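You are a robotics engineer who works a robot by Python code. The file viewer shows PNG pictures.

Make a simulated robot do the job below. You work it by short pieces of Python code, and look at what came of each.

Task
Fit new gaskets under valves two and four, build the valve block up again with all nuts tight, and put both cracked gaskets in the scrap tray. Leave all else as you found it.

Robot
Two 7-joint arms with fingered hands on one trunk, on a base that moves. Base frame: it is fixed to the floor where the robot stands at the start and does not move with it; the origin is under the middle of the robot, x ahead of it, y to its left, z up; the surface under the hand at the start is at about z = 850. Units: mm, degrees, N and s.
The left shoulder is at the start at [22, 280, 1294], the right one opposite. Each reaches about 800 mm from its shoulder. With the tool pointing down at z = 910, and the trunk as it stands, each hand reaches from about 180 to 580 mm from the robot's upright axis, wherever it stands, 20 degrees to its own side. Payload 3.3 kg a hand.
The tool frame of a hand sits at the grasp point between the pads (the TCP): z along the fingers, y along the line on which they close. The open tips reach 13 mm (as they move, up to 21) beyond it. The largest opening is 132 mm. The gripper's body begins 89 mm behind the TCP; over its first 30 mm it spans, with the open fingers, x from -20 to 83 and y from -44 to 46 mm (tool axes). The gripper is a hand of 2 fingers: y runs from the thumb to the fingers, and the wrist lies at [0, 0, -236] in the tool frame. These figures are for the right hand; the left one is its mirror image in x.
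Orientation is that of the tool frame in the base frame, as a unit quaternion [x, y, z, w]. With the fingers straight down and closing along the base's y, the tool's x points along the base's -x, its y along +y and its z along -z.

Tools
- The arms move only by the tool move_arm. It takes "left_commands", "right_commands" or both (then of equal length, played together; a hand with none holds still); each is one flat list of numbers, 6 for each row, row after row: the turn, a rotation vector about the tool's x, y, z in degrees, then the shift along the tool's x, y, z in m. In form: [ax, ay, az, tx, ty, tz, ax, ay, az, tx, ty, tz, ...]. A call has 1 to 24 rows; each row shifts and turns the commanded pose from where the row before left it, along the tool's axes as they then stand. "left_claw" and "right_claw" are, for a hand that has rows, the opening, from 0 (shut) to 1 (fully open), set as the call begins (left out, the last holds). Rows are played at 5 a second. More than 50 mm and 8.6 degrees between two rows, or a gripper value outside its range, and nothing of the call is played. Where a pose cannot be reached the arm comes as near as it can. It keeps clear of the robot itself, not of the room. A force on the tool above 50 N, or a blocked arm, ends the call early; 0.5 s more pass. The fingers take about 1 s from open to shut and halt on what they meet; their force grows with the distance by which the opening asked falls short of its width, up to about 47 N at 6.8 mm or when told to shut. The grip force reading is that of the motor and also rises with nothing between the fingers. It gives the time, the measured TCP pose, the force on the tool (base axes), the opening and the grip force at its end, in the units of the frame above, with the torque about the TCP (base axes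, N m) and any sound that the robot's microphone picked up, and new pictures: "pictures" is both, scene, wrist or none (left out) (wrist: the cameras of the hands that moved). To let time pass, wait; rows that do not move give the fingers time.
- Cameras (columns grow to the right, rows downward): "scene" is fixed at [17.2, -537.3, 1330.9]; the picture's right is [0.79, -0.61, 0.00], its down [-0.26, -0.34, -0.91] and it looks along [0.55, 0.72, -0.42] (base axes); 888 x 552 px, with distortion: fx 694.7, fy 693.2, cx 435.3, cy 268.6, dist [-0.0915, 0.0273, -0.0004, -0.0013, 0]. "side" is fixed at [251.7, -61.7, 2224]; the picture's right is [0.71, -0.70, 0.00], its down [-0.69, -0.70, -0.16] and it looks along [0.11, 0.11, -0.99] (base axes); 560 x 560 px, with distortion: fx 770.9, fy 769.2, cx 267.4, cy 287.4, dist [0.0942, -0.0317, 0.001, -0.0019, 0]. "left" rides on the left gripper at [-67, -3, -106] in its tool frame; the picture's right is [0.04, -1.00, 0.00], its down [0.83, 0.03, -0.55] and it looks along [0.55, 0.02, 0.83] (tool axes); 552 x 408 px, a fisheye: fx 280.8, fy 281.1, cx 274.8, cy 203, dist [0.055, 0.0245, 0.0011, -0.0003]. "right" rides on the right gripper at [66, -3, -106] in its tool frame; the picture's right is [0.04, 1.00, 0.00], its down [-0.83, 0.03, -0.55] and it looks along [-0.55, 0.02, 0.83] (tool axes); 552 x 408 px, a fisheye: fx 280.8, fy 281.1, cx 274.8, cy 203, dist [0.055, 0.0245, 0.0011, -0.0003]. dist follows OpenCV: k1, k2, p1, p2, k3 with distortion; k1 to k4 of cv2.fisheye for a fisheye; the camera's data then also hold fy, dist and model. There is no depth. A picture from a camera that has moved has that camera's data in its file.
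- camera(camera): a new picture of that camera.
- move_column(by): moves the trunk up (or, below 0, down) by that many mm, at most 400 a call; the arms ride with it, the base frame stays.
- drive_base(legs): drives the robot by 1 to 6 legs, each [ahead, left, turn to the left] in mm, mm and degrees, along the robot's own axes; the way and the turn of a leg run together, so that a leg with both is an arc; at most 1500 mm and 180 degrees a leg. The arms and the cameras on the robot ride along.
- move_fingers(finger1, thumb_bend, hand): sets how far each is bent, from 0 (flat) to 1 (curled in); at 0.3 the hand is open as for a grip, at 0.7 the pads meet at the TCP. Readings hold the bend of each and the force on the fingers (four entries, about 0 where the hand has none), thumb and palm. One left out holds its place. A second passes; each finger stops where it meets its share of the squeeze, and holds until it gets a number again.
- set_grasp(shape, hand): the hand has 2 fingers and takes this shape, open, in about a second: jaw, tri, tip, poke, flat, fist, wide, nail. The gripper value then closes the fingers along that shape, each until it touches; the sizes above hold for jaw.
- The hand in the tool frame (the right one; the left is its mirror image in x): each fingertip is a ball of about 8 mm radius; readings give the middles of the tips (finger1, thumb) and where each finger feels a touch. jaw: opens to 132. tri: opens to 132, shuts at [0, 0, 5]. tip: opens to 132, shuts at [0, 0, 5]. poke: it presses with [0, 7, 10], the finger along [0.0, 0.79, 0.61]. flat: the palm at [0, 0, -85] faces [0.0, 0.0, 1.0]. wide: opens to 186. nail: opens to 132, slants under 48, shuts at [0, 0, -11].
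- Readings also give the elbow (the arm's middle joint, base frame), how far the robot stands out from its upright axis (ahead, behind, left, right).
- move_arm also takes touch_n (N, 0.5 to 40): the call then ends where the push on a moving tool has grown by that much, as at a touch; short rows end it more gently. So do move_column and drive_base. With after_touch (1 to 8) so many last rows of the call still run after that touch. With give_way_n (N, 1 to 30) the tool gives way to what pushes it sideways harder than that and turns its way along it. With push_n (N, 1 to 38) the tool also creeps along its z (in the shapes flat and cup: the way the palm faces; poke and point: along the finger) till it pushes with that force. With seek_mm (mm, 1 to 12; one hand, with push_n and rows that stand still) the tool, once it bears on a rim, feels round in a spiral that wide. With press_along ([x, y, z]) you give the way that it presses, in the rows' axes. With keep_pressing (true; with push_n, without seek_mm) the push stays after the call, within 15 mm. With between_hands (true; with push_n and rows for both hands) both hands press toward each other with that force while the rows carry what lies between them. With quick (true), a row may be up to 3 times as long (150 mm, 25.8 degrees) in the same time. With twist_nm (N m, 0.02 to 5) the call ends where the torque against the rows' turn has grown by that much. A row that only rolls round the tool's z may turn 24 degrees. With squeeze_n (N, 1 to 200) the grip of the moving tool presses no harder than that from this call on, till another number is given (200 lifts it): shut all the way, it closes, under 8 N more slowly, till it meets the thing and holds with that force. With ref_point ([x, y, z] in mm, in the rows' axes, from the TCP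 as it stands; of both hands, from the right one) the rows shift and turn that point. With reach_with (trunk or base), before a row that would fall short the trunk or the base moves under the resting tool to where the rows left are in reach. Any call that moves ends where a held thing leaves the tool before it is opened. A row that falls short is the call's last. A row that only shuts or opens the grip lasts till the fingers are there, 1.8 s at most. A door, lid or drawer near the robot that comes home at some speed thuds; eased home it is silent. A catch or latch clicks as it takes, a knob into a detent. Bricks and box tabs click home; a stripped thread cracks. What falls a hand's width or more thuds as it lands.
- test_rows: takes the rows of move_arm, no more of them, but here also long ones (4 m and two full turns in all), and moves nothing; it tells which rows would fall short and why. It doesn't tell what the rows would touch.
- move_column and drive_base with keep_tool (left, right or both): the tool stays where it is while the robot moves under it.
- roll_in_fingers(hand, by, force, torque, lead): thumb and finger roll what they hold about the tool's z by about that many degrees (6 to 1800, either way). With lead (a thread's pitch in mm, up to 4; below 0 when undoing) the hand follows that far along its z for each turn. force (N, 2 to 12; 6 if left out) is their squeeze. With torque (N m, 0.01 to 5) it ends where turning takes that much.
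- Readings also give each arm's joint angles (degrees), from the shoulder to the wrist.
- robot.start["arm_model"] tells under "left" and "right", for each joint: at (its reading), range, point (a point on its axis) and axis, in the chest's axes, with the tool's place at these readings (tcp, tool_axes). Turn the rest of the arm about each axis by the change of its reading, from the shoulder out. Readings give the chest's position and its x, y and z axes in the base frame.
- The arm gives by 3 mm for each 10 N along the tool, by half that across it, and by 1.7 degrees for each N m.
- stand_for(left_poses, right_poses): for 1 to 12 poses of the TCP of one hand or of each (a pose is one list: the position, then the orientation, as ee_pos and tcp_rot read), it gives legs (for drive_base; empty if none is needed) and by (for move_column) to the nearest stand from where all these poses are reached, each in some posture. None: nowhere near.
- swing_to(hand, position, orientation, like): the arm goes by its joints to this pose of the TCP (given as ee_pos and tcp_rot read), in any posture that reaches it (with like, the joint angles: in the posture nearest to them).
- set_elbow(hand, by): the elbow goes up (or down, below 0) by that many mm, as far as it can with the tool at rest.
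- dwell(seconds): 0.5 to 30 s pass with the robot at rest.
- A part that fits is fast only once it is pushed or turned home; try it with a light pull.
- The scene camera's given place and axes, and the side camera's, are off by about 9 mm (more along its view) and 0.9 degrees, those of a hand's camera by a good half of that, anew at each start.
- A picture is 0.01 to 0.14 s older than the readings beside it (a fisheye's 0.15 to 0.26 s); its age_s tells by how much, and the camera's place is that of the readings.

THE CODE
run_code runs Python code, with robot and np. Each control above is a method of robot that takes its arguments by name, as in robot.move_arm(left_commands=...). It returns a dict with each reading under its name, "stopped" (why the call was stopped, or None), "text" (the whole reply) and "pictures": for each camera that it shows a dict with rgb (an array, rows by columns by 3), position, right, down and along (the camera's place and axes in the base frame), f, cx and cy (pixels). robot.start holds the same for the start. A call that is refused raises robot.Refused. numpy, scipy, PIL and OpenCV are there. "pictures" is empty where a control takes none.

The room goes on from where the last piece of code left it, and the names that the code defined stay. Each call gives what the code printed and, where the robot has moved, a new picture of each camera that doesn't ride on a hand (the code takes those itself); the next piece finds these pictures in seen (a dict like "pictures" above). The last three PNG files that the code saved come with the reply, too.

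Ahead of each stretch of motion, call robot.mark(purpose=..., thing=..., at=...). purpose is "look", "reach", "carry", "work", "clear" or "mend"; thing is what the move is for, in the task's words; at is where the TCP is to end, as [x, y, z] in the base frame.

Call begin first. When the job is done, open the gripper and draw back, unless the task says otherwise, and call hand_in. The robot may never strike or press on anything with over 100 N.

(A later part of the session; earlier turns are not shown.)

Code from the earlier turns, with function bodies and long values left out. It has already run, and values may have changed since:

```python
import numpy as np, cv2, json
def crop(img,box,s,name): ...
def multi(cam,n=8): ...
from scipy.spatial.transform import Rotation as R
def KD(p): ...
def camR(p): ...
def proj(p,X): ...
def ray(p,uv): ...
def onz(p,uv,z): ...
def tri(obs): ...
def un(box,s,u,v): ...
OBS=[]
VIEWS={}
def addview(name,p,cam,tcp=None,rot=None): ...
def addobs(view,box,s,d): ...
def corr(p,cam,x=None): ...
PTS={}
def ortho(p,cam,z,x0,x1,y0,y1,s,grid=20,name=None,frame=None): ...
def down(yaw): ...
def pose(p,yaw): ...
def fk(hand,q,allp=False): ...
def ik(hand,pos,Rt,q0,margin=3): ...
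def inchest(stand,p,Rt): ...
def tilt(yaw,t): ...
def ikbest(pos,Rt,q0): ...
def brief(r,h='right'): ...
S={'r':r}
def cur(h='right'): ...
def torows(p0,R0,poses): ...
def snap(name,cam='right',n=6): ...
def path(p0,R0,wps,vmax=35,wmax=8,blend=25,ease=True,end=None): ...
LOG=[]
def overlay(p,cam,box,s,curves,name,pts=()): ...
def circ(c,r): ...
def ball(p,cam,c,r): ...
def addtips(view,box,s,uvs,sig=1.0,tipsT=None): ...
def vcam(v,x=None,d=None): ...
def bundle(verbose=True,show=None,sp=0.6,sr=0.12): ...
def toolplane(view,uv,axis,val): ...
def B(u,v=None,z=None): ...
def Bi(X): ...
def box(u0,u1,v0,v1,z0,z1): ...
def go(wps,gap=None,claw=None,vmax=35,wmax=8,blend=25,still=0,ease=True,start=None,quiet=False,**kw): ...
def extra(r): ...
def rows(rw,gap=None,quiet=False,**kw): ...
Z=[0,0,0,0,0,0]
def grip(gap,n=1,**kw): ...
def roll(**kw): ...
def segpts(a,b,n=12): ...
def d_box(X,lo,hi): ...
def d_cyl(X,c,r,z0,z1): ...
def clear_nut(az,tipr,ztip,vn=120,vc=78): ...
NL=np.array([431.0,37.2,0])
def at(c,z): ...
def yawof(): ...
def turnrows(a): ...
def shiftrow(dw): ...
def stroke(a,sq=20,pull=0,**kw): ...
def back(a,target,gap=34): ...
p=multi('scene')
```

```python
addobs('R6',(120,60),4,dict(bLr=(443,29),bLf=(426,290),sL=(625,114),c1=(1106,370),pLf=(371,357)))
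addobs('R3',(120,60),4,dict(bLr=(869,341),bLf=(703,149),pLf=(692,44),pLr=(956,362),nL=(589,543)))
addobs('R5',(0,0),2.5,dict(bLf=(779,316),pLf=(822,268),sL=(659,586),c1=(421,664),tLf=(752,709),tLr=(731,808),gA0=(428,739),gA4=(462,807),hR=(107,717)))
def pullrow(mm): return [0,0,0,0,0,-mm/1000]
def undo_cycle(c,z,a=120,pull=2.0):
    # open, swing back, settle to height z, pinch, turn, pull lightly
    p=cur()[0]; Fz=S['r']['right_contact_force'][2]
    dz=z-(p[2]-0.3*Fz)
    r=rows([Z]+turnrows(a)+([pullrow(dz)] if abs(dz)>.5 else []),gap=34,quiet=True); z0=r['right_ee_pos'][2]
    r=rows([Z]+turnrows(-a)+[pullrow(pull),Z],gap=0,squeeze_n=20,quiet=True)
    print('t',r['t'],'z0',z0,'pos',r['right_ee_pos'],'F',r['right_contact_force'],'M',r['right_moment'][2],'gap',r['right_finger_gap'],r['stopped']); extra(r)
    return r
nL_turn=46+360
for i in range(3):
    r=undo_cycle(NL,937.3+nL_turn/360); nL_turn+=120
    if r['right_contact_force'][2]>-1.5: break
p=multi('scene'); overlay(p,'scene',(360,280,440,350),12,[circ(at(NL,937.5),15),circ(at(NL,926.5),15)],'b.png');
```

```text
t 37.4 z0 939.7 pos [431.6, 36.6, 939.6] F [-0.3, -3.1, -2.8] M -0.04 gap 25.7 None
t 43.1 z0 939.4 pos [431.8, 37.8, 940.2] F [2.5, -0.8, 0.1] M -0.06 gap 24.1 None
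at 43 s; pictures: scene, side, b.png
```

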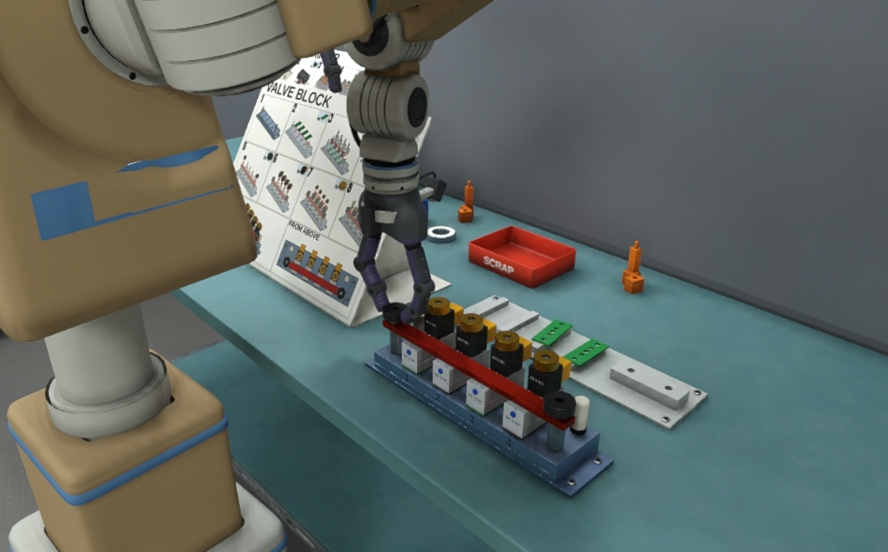

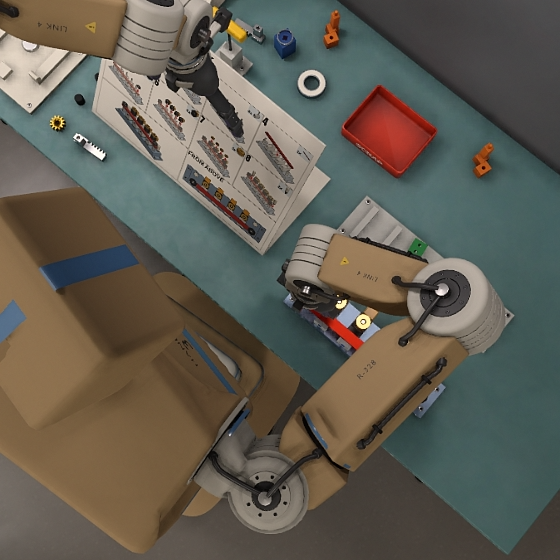

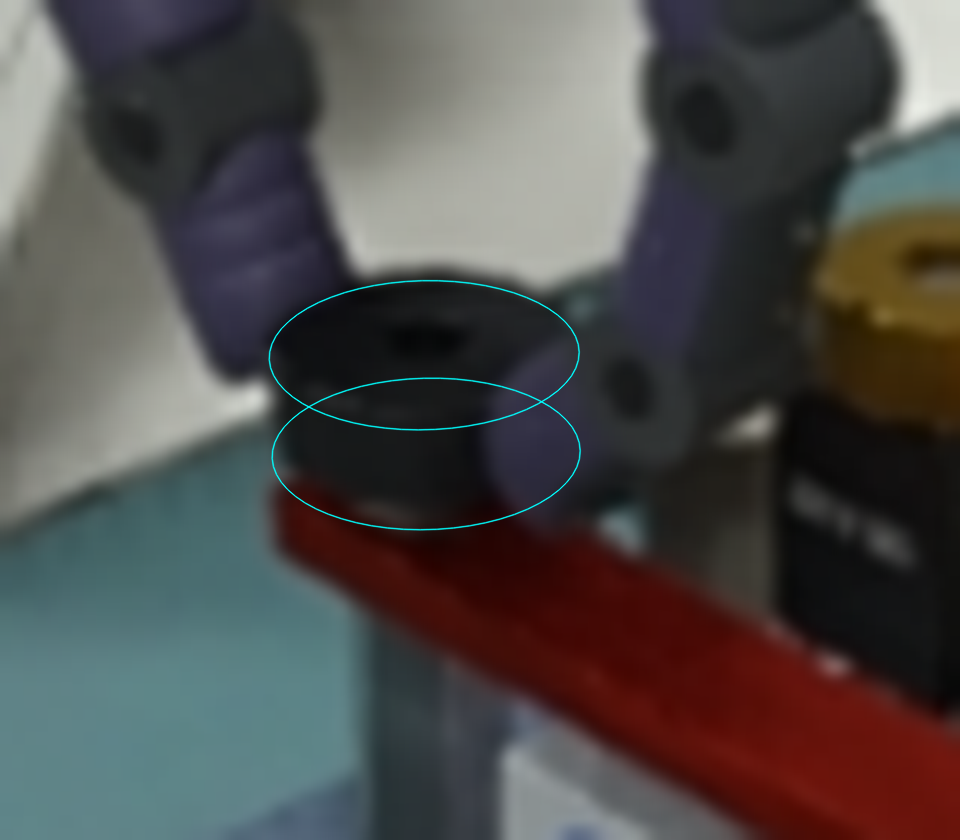

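```python
r=rows([pullrow(1.5),pullrow(1.5),Z])
```

```text
t 43.8 stop None pos [431.2, 40.1, 941.5] rot [   0.34   -0.34 -170.13] F [4.7, 1.3, -5.1] M [-0.01, -0.04, 0.01] gap 23.8 grip 20.0 q [105.9, 15.0, -123.9, 126.2, -57.7, -4.7, -75.0]
at 44 s; pictures: scene, side
```

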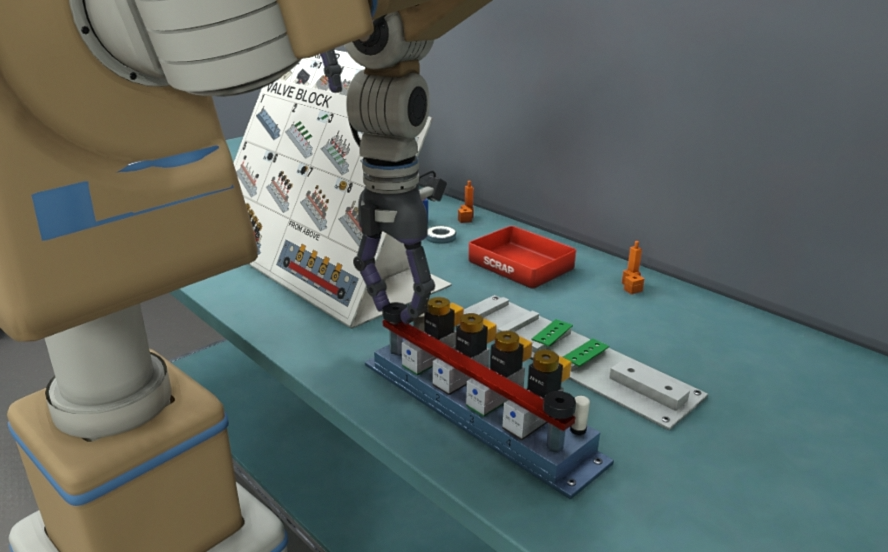

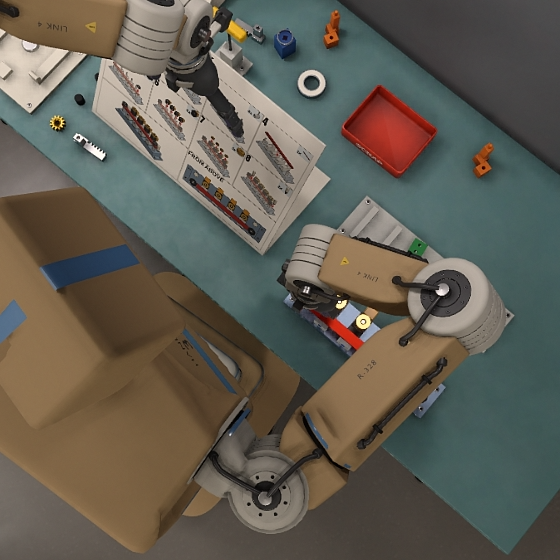

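```python
def undo_cycle(drop,a=120,pull=4.0,dxy=(0,0)):
    rw=[Z]+turnrows(a)
    Rn=cur()[1]*R.from_euler('z',a,degrees=True)
    rw+=[[0,0,0]+list(Rn.inv().apply([dxy[0],dxy[1],-drop])/1000)]
    r=rows(rw,gap=34,quiet=True); z0=r['right_ee_pos']
    r=rows([Z]+turnrows(-a)+[pullrow(pull),Z],gap=0,squeeze_n=20,quiet=True)
    print('t',r['t'],'open at',z0,'pos',r['right_ee_pos'],'F',r['right_contact_force'],'M',r['right_moment'][2],'gap',r['right_finger_gap'],r['stopped']); extra(r)
    return r
drop=5
for i in range(5):
    r=undo_cycle(drop,dxy=(0,-0.7) if i==0 else (0,0)); nL_turn+=120; drop=3.67
    if r['right_contact_force'][2]>-1.5: break
print(nL_turn/360)
p=multi('scene'); overlay(p,'scene',(360,280,440,350),12,[circ(at(NL,937.5),15),circ(at(NL,926.5),15)],'b.png');
```

```text
t 49.5 open at [430.4, 36.2, 940.1] pos [433.2, 37.6, 941.0] F [3.4, 2.5, -7.7] M -0.04 gap 24.6 None
t 55.5 open at [432.9, 37.9, 939.3] pos [433.9, 37.9, 939.6] F [2.3, 2.0, -8.7] M -0.01 gap 24.0 None
t 61.4 open at [431.6, 38.5, 938.7] pos [432.1, 37.2, 940.7] F [4.9, 1.0, -7.1] M -0.07 gap 23.9 None
t 67.5 open at [430.7, 37.3, 939.9] pos [432.0, 38.3, 941.5] F [3.4, 0.4, -7.9] M -0.04 gap 24.8 None
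t 74.1 open at [431.2, 37.2, 940.2] pos [432.4, 36.5, 941.1] F [2.7, 0.3, -6.1] M -0.02 gap 25.8 None
3.4611111111111112
at 74 s; pictures: scene, side, b.png
```

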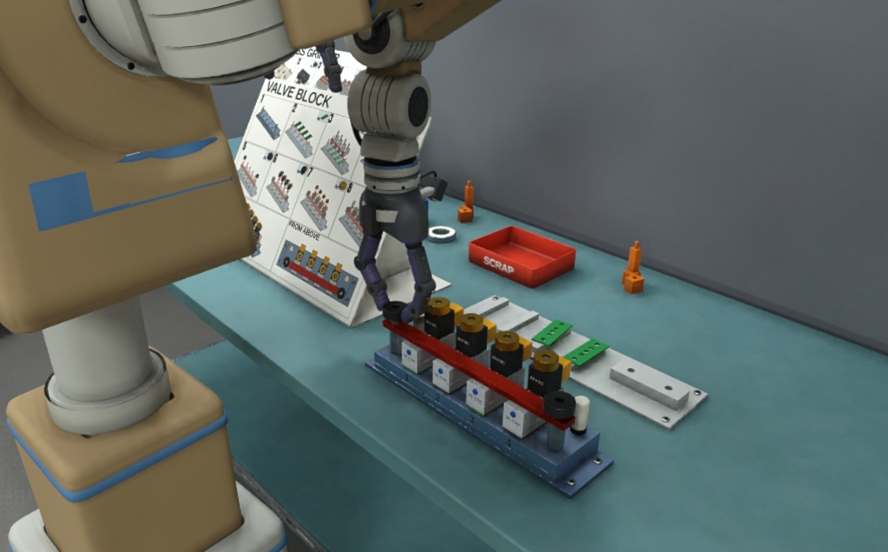

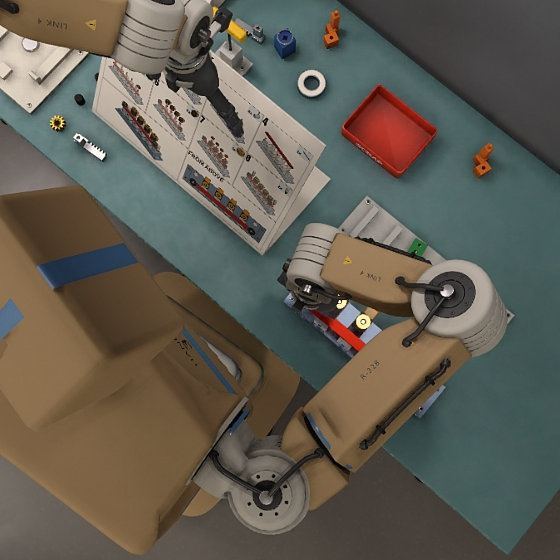

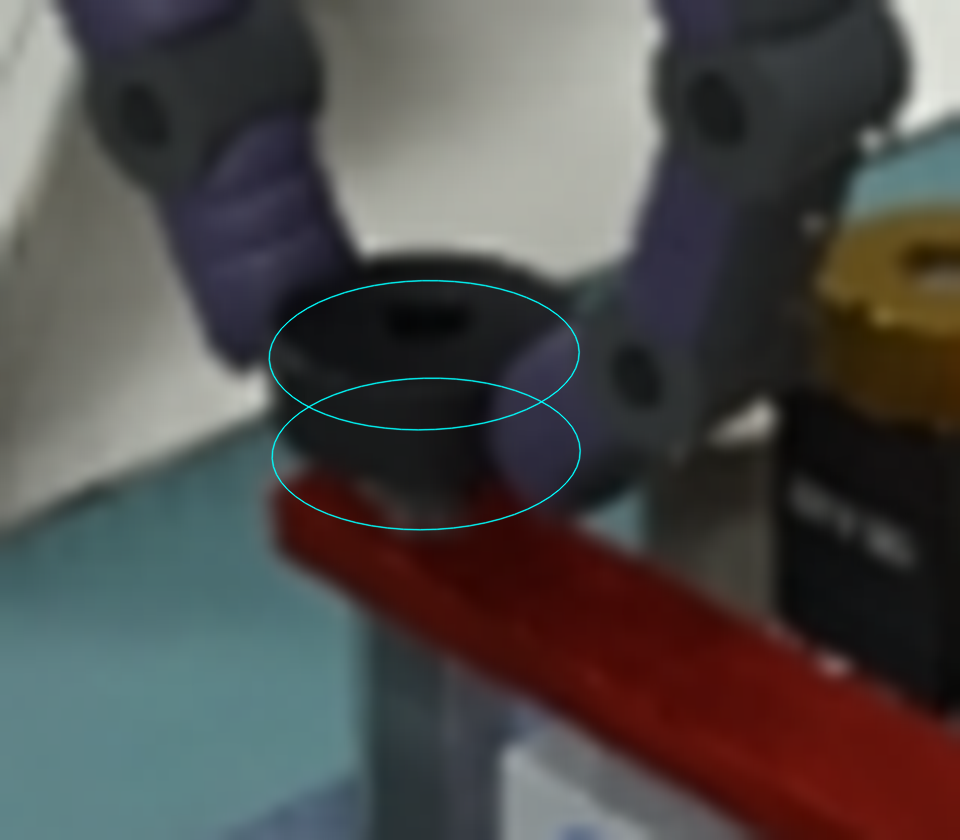

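```python
drop=3.3
for i in range(6):
    r=undo_cycle(drop,pull=3.2); nL_turn+=120; drop=2.85
    if r['right_contact_force'][2]>-1.5: break
print(nL_turn/360, r['chest position'])
p=multi('scene'); overlay(p,'scene',(360,280,440,350),12,[circ(at(NL,937.5),15),circ(at(NL,926.5),15)],'b.png');
```

```text
t 80.5 open at [430.8, 36.8, 941.6] pos [433.0, 38.1, 942.0] F [2.1, 0.3, -6.2] M -0.04 gap 26.1 None
t 86.5 open at [431.7, 37.8, 941.5] pos [430.8, 37.0, 945.5] F [1.3, -0.4, -0.6] M 0.01 gap 26.4 None
4.127777777777778 [134.5, 160.9, 1301.2]
at 87 s; pictures: scene, side, b.png
```

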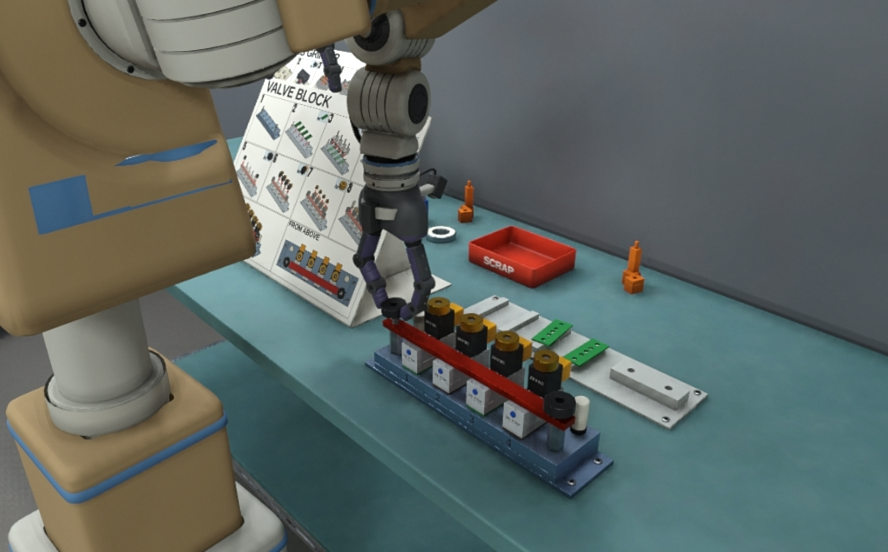

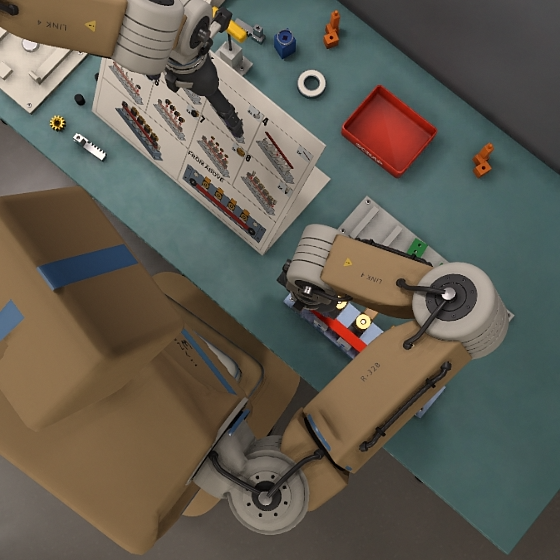

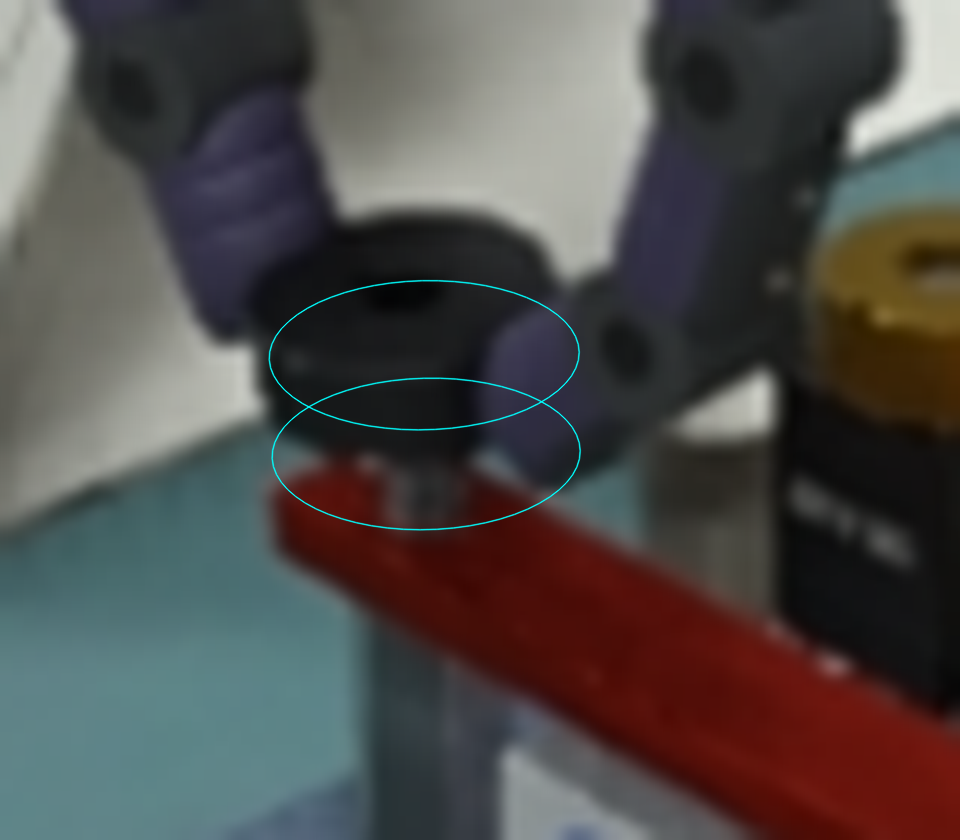

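```python
p=snap('R7'); crop(p['rgb'],(120,60,420,300),3,'a.png')
PNL=B(80,162,0)
robot.mark(purpose='carry',thing='left clamp nut',at=list(at(PNL,869)))
r=go([(at(NL,968),down(190)),(at(B(25,150,0),968),down(187)),(at(PNL,935),down(184)),(at(PNL,880),down(184))],vmax=30,blend=15)
p=snap('R8'); crop(p['rgb'],(0,0,552,408),2.5,'b.png')
p=multi('scene'); crop(p['rgb'],(360,240,520,380),7,'c.png')
```

```text
t 88.5 stop None pos [524.1, 86.0, 881.4] rot [  -0.53   -0.35 -176.33] F [-0.3, 0.8, 0.0] M [0.02, -0.02, -0.01] gap 26.4 grip 19.3 q [94.6, 7.2, -125.2, 90.0, -55.4, 4.3, -91.4]
at 89 s; pictures: scene, side, a.png, b.png, c.png
```

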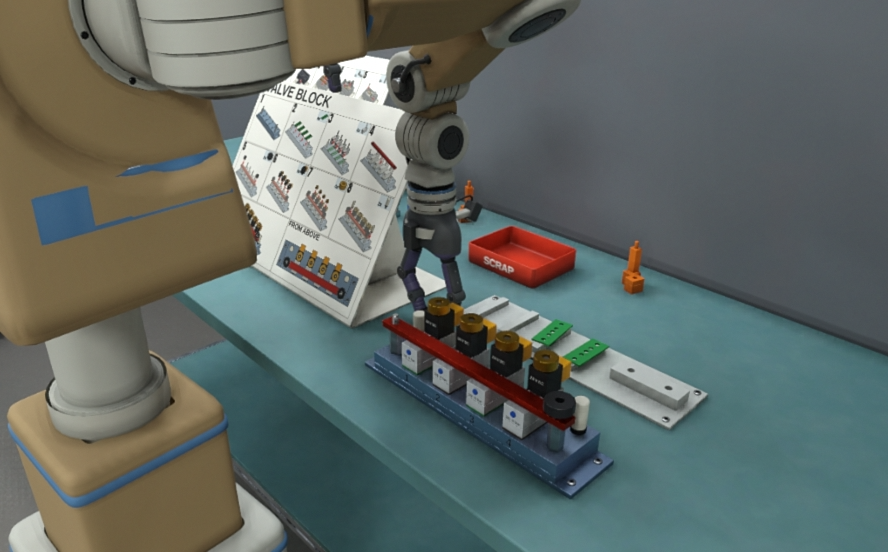

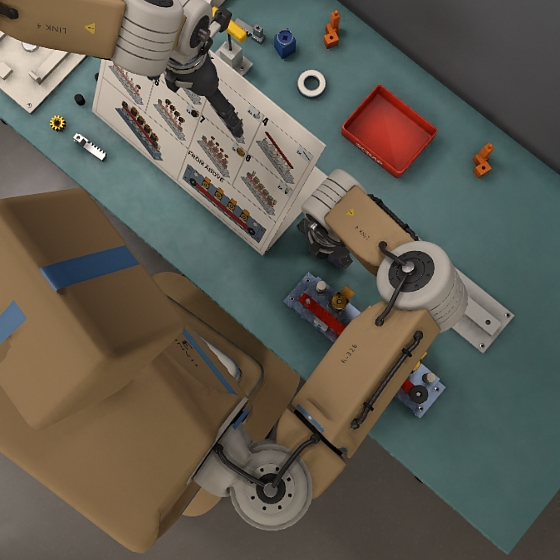

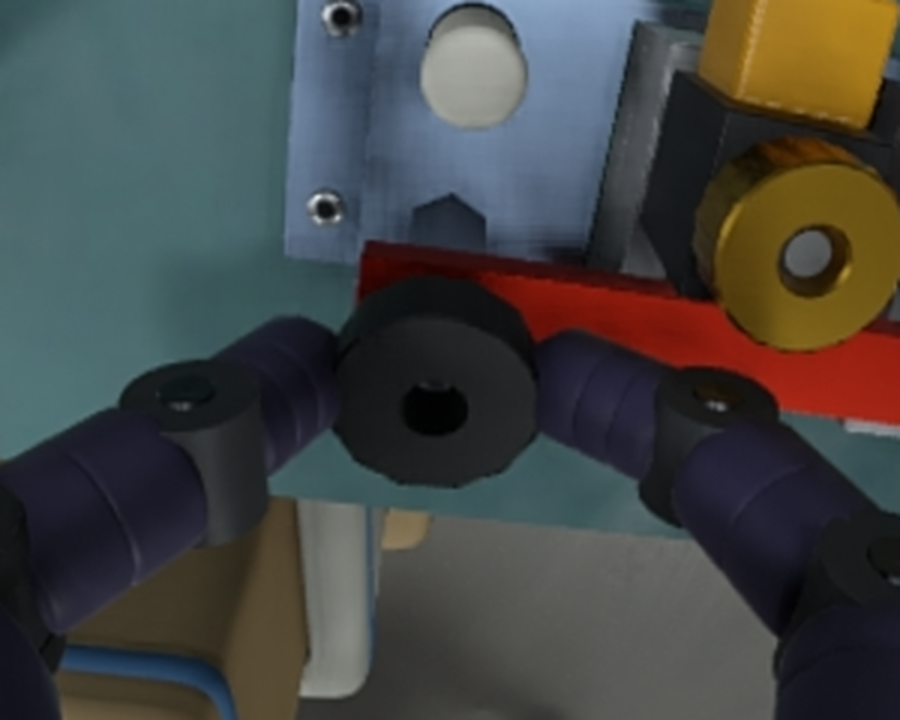

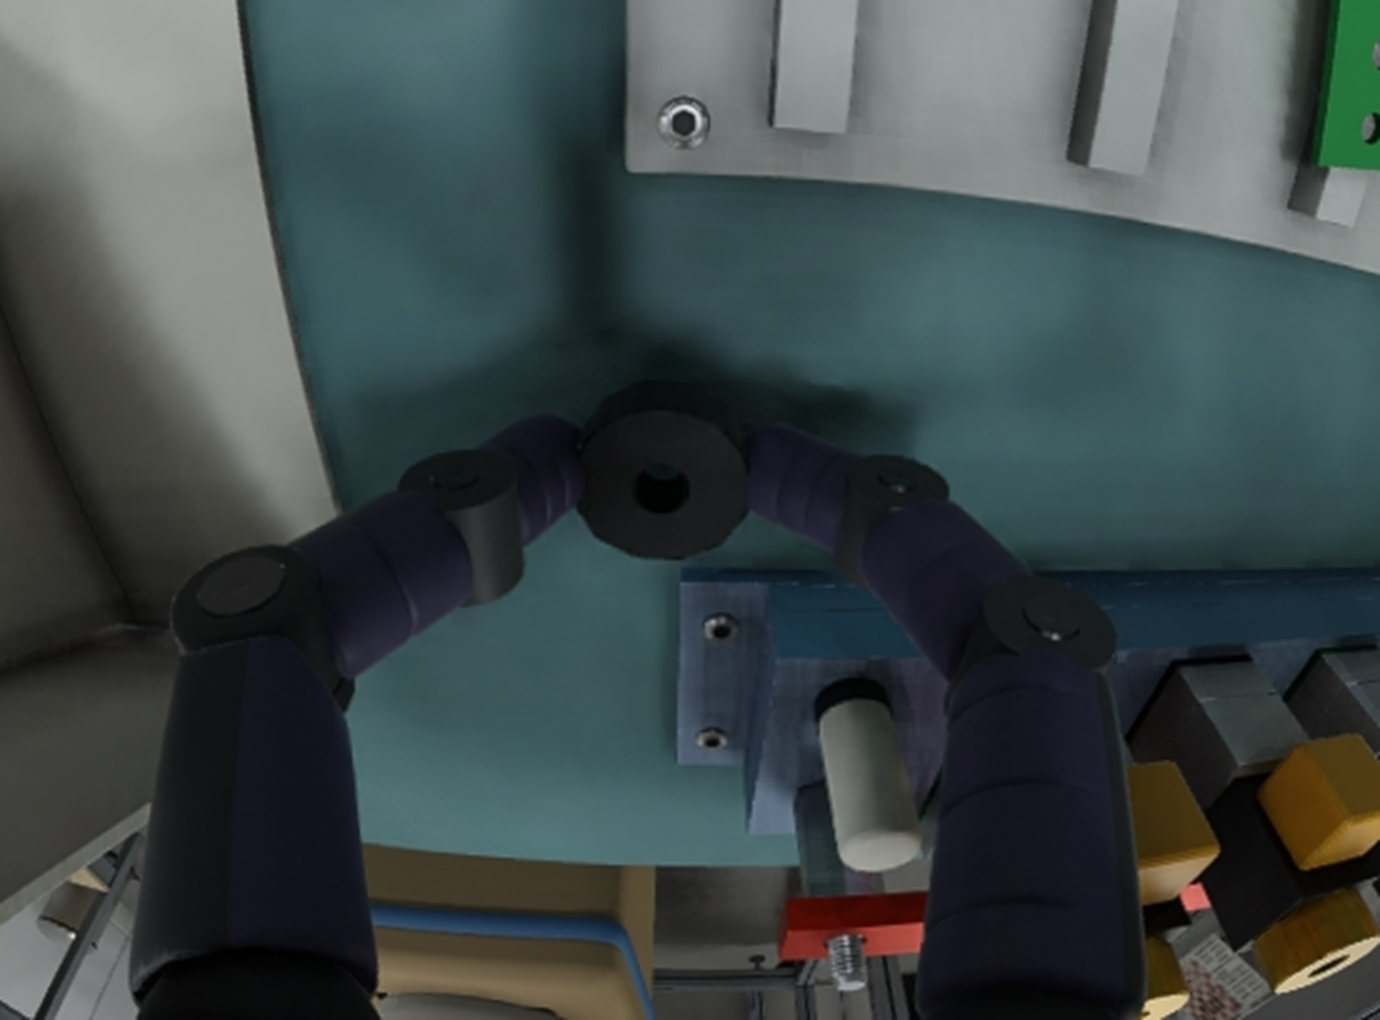

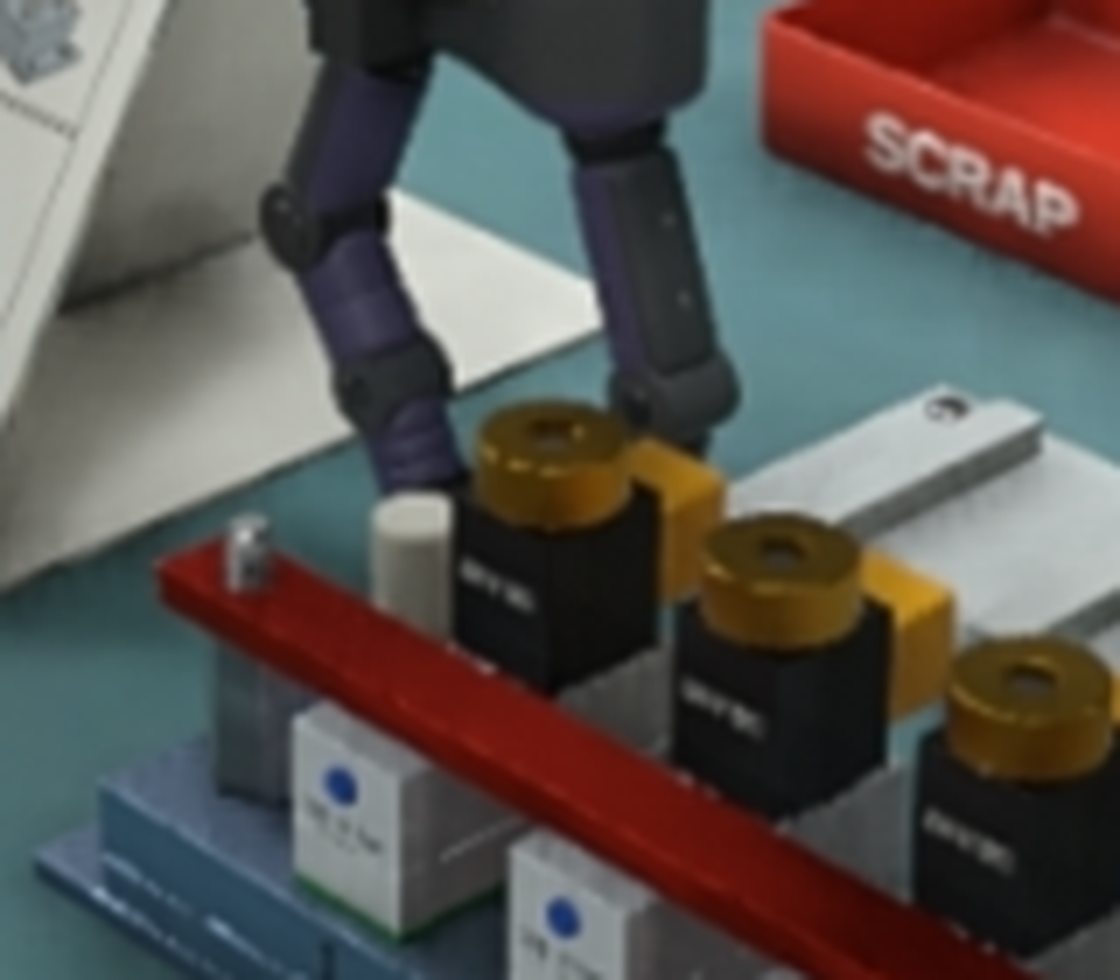

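```python
addobs('R8',(0,0),2.5,dict(tLf=(684,122),bLr=(720,629),bLf=(711,738),pLr=(681,582),pLf=(677,764),sL=(880,850),stL=(849,985)))
SC4=p; addview('scene4',SC4,'scene'); addobs('scene4',(360,240),7,dict(stL=(248,522)))
r=go([(at(PNL,862),down(184))],vmax=5,ease=False,touch_n=3)
zset=r['right_ee_pos'][2]; NLpark=cur()[0].copy()
robot.mark(purpose='clear',thing='left clamp nut',at=list(at(PNL,930)))
r=grip(40)
p=snap('R9'); crop(p['rgb'],(120,60,420,300),3,'a.png')
NR=np.array([448.8,-201.6,0])
robot.mark(purpose='reach',thing='right clamp nut',at=list(at(NR,937)))
r=go([(at(PNL,985),down(165)),(at(NR,992),down(5)),(at(NR,965),down(-1))],vmax=35,blend=40)
p=snap('R10'); crop(p['rgb'],(0,0,552,408),2.5,'b.png')
```

```text
t 90.0 stop stopped in row 4 (right hand): the force on the tool changed by as much as was asked; the commanded pose now lies on the row's line, as far along as the tool got pos [523.6, 88.3, 865.1] rot [   0.7     0.18 -175.76] F [0.3, -0.1, 0.6] M [0.02, -0.02, 0.01] gap 26.7 grip 19.5 q [92.6, 6.4, -126.1, 88.6, -54.2, 2.4, -92.2]
   > stopped in row 4 (right hand): the force on the tool changed by as much as was asked; the commanded pose now lies on the row's line, as far along as the tool got
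t 91.0 stop None pos [523.4, 88.2, 864.7] rot [   0.7     0.18 -175.76] F [0.5, -0.6, -0.1] M [0.0, 0.01, 0.0] gap 41.5 grip 0.0 q [92.6, 6.4, -126.1, 88.6, -54.2, 2.3, -92.2]
   tips [[-0.5, 28.1, 5.7], [-0.5, -28.3, 3.9]] [0.1, 0.0, 0.0, 0.0, 0.0, 0.1]
t 97.4 stop None pos [448.7, -203.4, 966.9] rot [-0.34  0.11 -1.26] F [-1.0, -0.2, 0.6] M [-0.02, 0.02, 0.02] gap 41.5 grip 0.1 q [110.2, 73.6, -119.8, 130.7, -78.7, -2.9, 66.0]
at 97 s; pictures: scene, side, a.png, b.png
```

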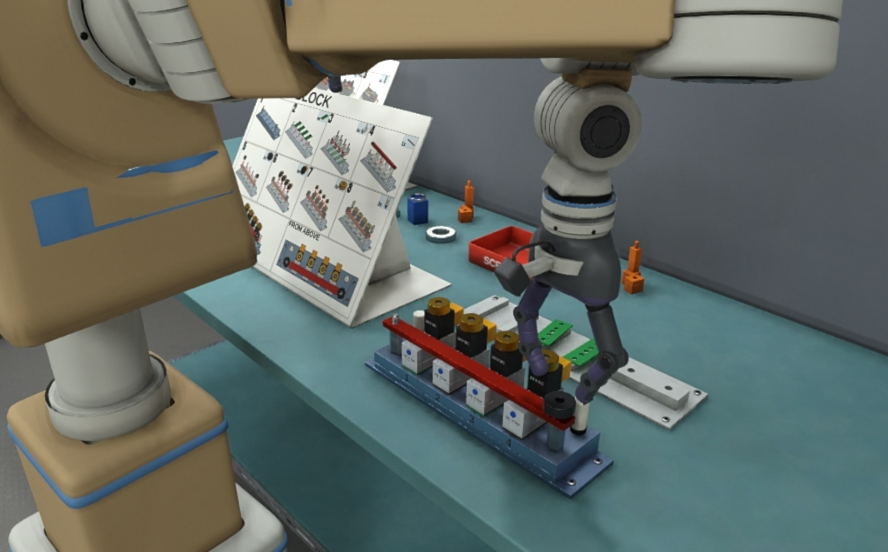

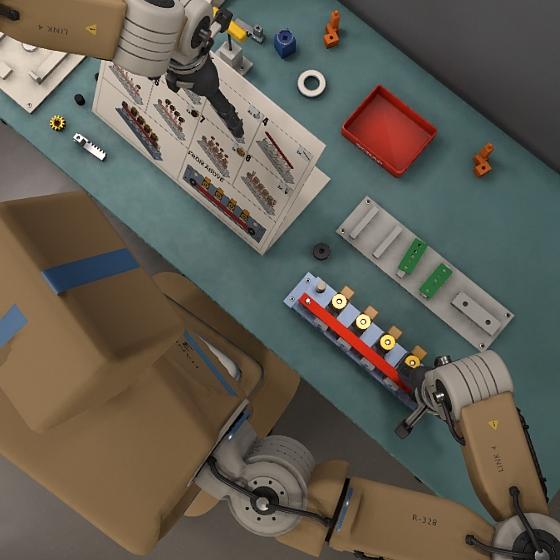

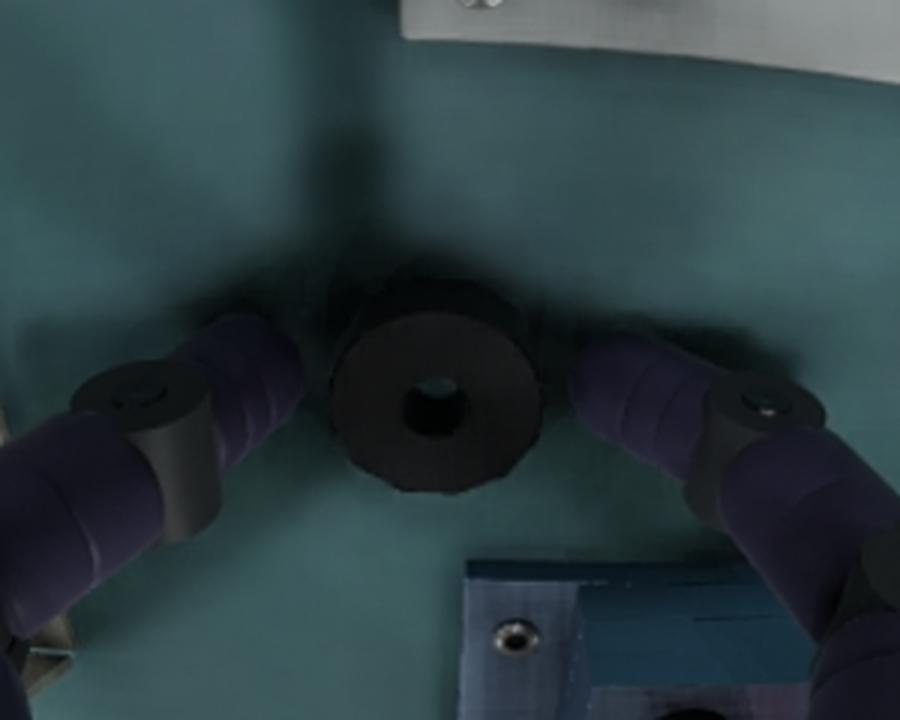

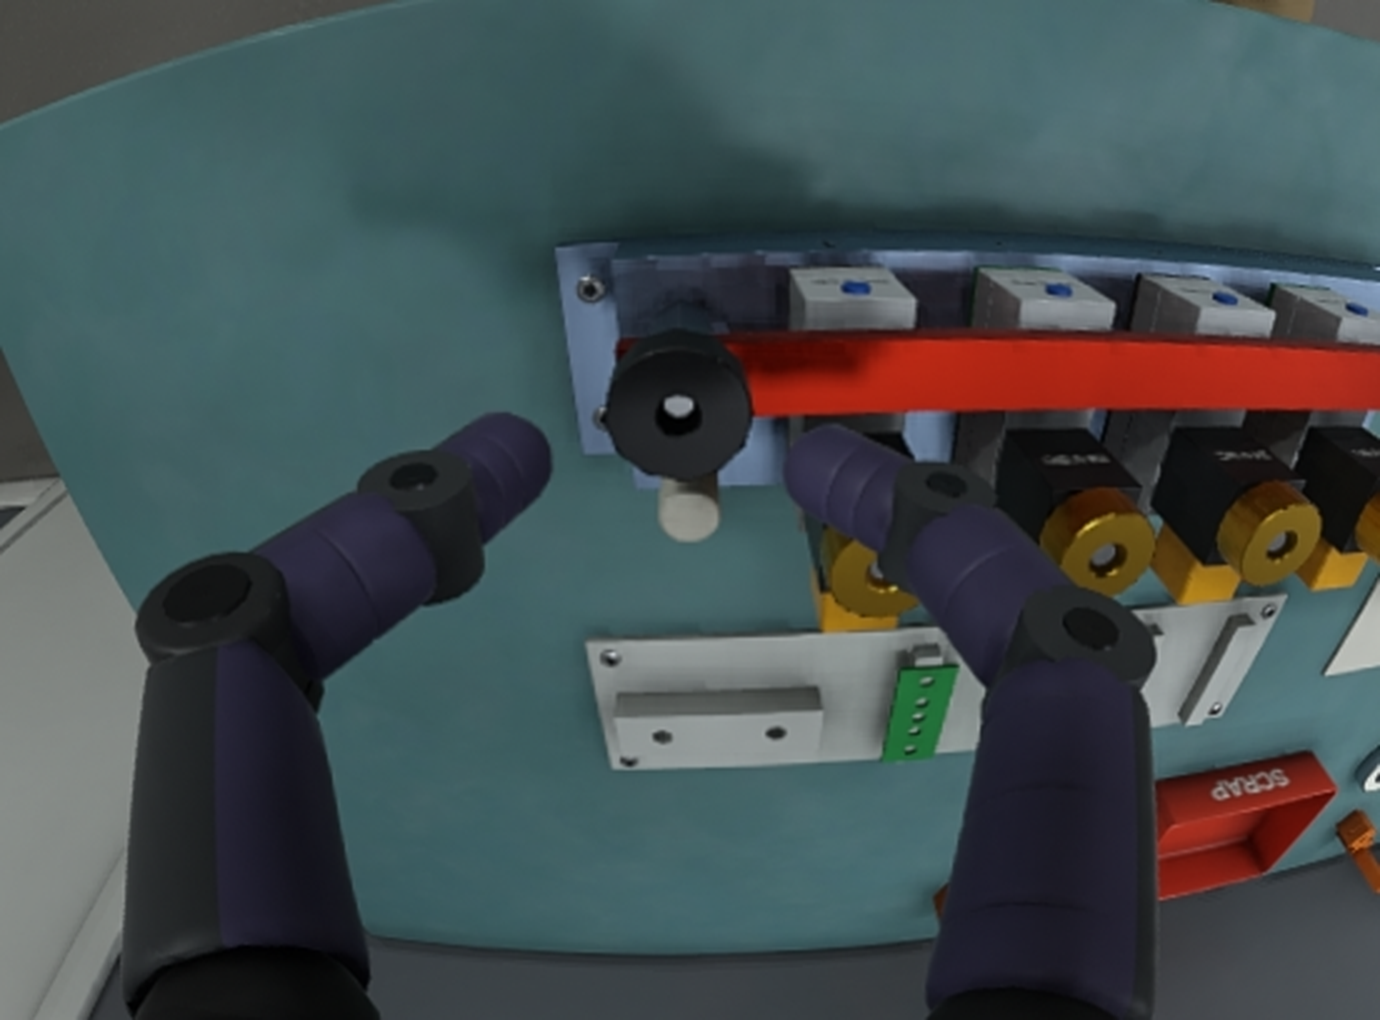

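```python
OBS[:]=[o for o in OBS if not o[1].startswith('d')]
addobs('R10',(0,0),2.5,dict(nR=(679,416),bRf=(590,288),pRf=(556,248),sR=(689,518),c3=(1106,557),c2=(1281,545),tRf=(611,657),tRr=(629,762),hR=(662,736),hL=(776,733),gB0=(926,681),gB1=(921,702),gB2=(918,716),gB3=(914,730),gB4=(910,749),tLf=(1268,611),tLr=(1216,708)))
bundle(show=['nL','nR','c1','c2','c3','c4','stL','pRf','pLf','kRr','kLf','gA0','gA4','gB0','gB4'])
print(); print(onz(vcam('R10'),un((0,0),2.5,679,416),PTS['nR'][2]), onz(corr(VIEWS['R10']['p'],'right'),un((0,0),2.5,679,416),PTS['nR'][2]))
```

```text
scene [ 7.    1.25  1.67 -0.54  1.23  0.17]
side [-1.27 -7.43  1.7   0.24 -0.34  0.11]
left [ 5.76 -0.33 -3.99 -0.    0.05 -0.15]
right [ 3.47  1.76  9.1   0.01 -0.01 -0.12]
scene rms 0.38 None [('tRr', array([ 0.1, -2.4]))]
side rms 0.19 None []
L0 rms 0.2 [ 0.11 -0.59 -1.    0.18 -0.03  0.02] []
R0 rms 0.28 [ 2.07  0.52  0.54 -0.14  0.11  0.1 ] []
R1 rms 0.27 [-0.3   0.72  0.09  0.02  0.06  0.02] []
L1 rms 0.47 [ 0.03 -0.02  0.3  -0.03  0.    0.01] []
R2 rms 0.42 [ 1.15  0.14  0.27 -0.07  0.14  0.1 ] [('sL', array([ 2. , -0.9]))]
R3 rms 0.14 [ 0.3   0.49  0.27  0.06 -0.09  0.01] []
R5 rms 0.19 [-0.12 -0.61 -0.31  0.05 -0.02  0.07] []
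R6 rms 0.35 [-0.79 -0.52 -1.77 -0.02 -0.07 -0.25] []
R8 rms 0.14 [-0.06  0.53  2.07 -0.01  0.04  0.04] []
scene4 rms 0.08 None []
R10 rms 0.3 [-0.62 -0.8  -0.59 -0.08 -0.09 -0.12] [('tRr', array([-0.1, -1.1]))]
known [[-0.2, -0.1], [-1.2, 0.7], [3.0, -3.1], [3.6, -3.4]]
c1 [464.9  -1.9 953.6]; c2 [469.1 -53.4 953.6]; c3 [ 472.9 -105.4  953.6]; c4 [ 476.9 -156.9  953.7]; gA0 [607.4 -38.7 867.7]; gA4 [654.6 -28.  868.1]; gB0 [604.1 -94.3 867.3]; gB4 [651.7 -90.6 868. ]; kLf [410.9  53.2 880.8]; kRr [ 502.9 -215.1  880.3]; nL [431.8  37.6 937.9]; nR [ 450.4 -200.7  937.6]; pLf [409.5  73.1 857.2]; pRf [ 434.2 -239.5  856.2]; stL [431.8  37.5 931.3]; 
[[ 450.58 -200.77  937.56]] [[ 451.43 -199.93  937.56]]
at 97 s; pictures: none, as the robot has not moved
```

```python
NR=np.array([451.0,-200.2,0])
r=go([(at(NR,936.3),down(-1.5))],gap=35,vmax=15)
robot.mark(purpose='work',thing='right clamp nut (undo)',at=list(at(NR,941)))
r=stroke(-121,sq=25); nR_turn=121
def cycle(a,dz,sq=20,pull=0,dxy=(0,0),**kw):
    rw=[Z]+turnrows(-a)
    Rn=cur()[1]*R.from_euler('z',-a,degrees=True)
    if abs(dz)>0.01 or np.any(dxy): rw+=[[0,0,0]+list(Rn.inv().apply([dxy[0],dxy[1],dz])/1000)]
    r=rows(rw,gap=34,quiet=True); z0=r['right_ee_pos']
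    r=rows([Z]+turnrows(a)+([pullrow(pull),Z] if pull else []),gap=0,squeeze_n=sq,quiet=True,**kw)
    print('t',r['t'],'open at',z0,'pos',r['right_ee_pos'],'yaw',round(yawof(),1),'F',r['right_contact_force'],'M',r['right_moment'][2],'gap',r['right_finger_gap'],r['stopped']); extra(r)
    return r
for i in range(4):
    r=cycle(-121,1.0 if i%3==2 else 0); nR_turn+=121
    if r['stopped']: break
p=multi('scene'); overlay(p,'scene',(520,365,600,435),12,[circ(at(PTS['nR'],937.6),15),circ(at(PTS['nR'],927.6),15)],'b.png');
p=snap('R11'); crop(p['rgb'],(120,60,420,300),3,'a.png')
```

```text
t 98.6 stop None pos [450.8, -198.8, 936.0] rot [ 0.    0.   -1.15] F [-0.5, -0.2, -0.2] M [-0.03, -0.04, 0.0] gap 35.9 grip 0.0 q [106.9, 71.5, -125.2, 127.8, -71.3, -7.8, 64.0]
t 101.3 stop None pos [447.9, -202.4, 935.3] rot [  0.55   0.42 119.74] F [-0.6, -10.5, 0.1] M [-0.09, 0.05, -0.02] gap 24.5 grip 25.1 q [109.6, 71.4, -127.7, 127.8, -71.2, -6.7, -57.0]
t 107.5 open at [449.3, -198.4, 936.5] pos [451.6, -202.5, 935.0] yaw 119.5 F [1.9, -9.8, -0.4] M -0.08 gap 25.0 None
t 115.9 open at [450.1, -198.8, 934.1] pos [449.8, -201.7, 935.2] yaw 119.5 F [-1.6, -7.2, 2.1] M 0.0 gap 24.6 None
t 122.5 open at [450.5, -199.1, 936.9] pos [451.3, -202.4, 937.4] yaw 119.7 F [0.2, -8.3, 0.1] M 0.0 gap 24.1 None
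t 128.3 open at [449.5, -198.1, 937.7] pos [450.6, -202.2, 936.4] yaw 119.7 F [2.8, -8.8, 0.4] M -0.01 gap 24.2 None
at 128 s; pictures: scene, side, b.png, a.png
```

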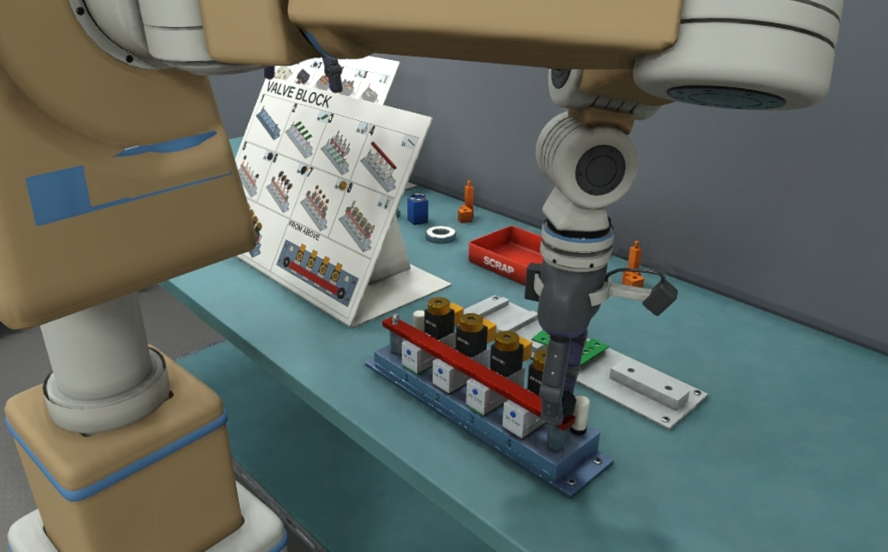

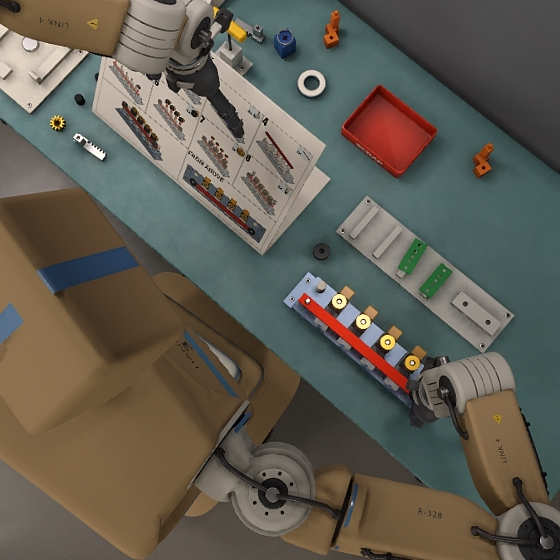

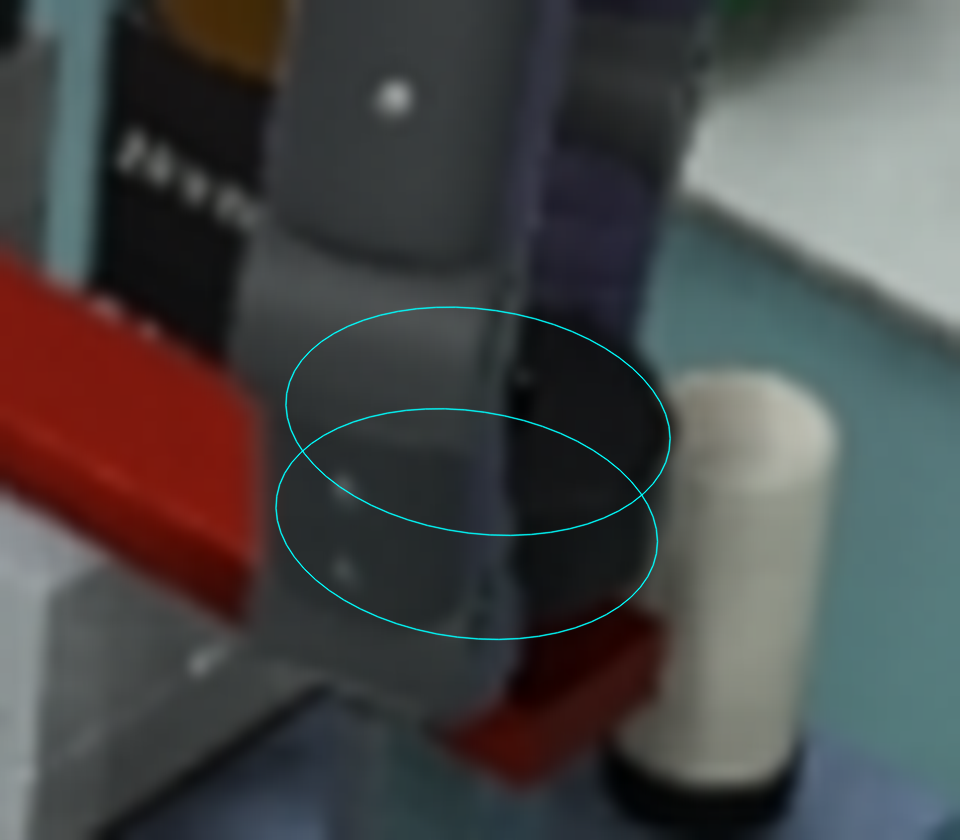

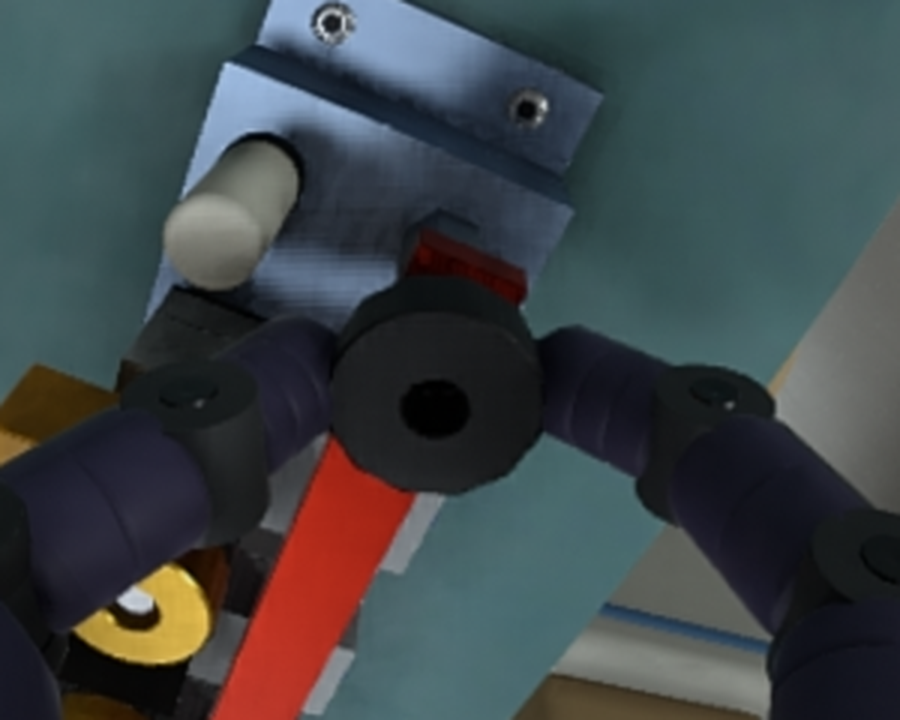

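```python
for i in range(7):
    last=(nR_turn+121>=1440)
    r=cycle(-121,[1.5,0,0,1,0,0,.7][i],dxy=(0.4,-2.7) if i==0 else (0,0),pull=3.2 if last else 0); nR_turn+=121
    if r['stopped'] or last: break
print(nR_turn/360)
p=snap('R12'); crop(p['rgb'],(120,60,420,300),3,'a.png')
```

```text
t 134.6 open at [450.7, -201.5, 938.4] pos [450.7, -202.7, 939.1] yaw 119.7 F [1.5, -1.7, 0.0] M -0.09 gap 25.1 None
t 139.6 open at [450.9, -202.5, 939.4] pos [451.1, -201.1, 937.8] yaw 119.9 F [2.3, -2.1, -1.1] M -0.07 gap 26.2 None
t 144.3 open at [449.7, -201.3, 938.5] pos [451.2, -200.8, 937.9] yaw 119.9 F [3.2, -3.7, 0.4] M -0.03 gap 26.0 None
t 150.1 open at [450.7, -200.3, 939.8] pos [452.4, -202.7, 939.9] yaw 119.6 F [1.3, -1.5, 0.0] M -0.02 gap 26.8 None
t 154.6 open at [452.1, -200.7, 939.8] pos [451.6, -200.9, 939.7] yaw 119.7 F [2.4, -1.0, -0.2] M -0.05 gap 23.5 None
t 159.3 open at [449.4, -202.2, 939.0] pos [450.6, -202.2, 939.0] yaw 119.7 F [3.0, -3.1, 0.0] M -0.05 gap 24.6 None
t 165.4 open at [450.2, -201.9, 940.9] pos [450.2, -201.6, 942.4] yaw 119.8 F [2.4, -0.5, -1.5] M 0.0 gap 24.2 None
4.033333333333333
at 165 s; pictures: scene, side, a.png
```

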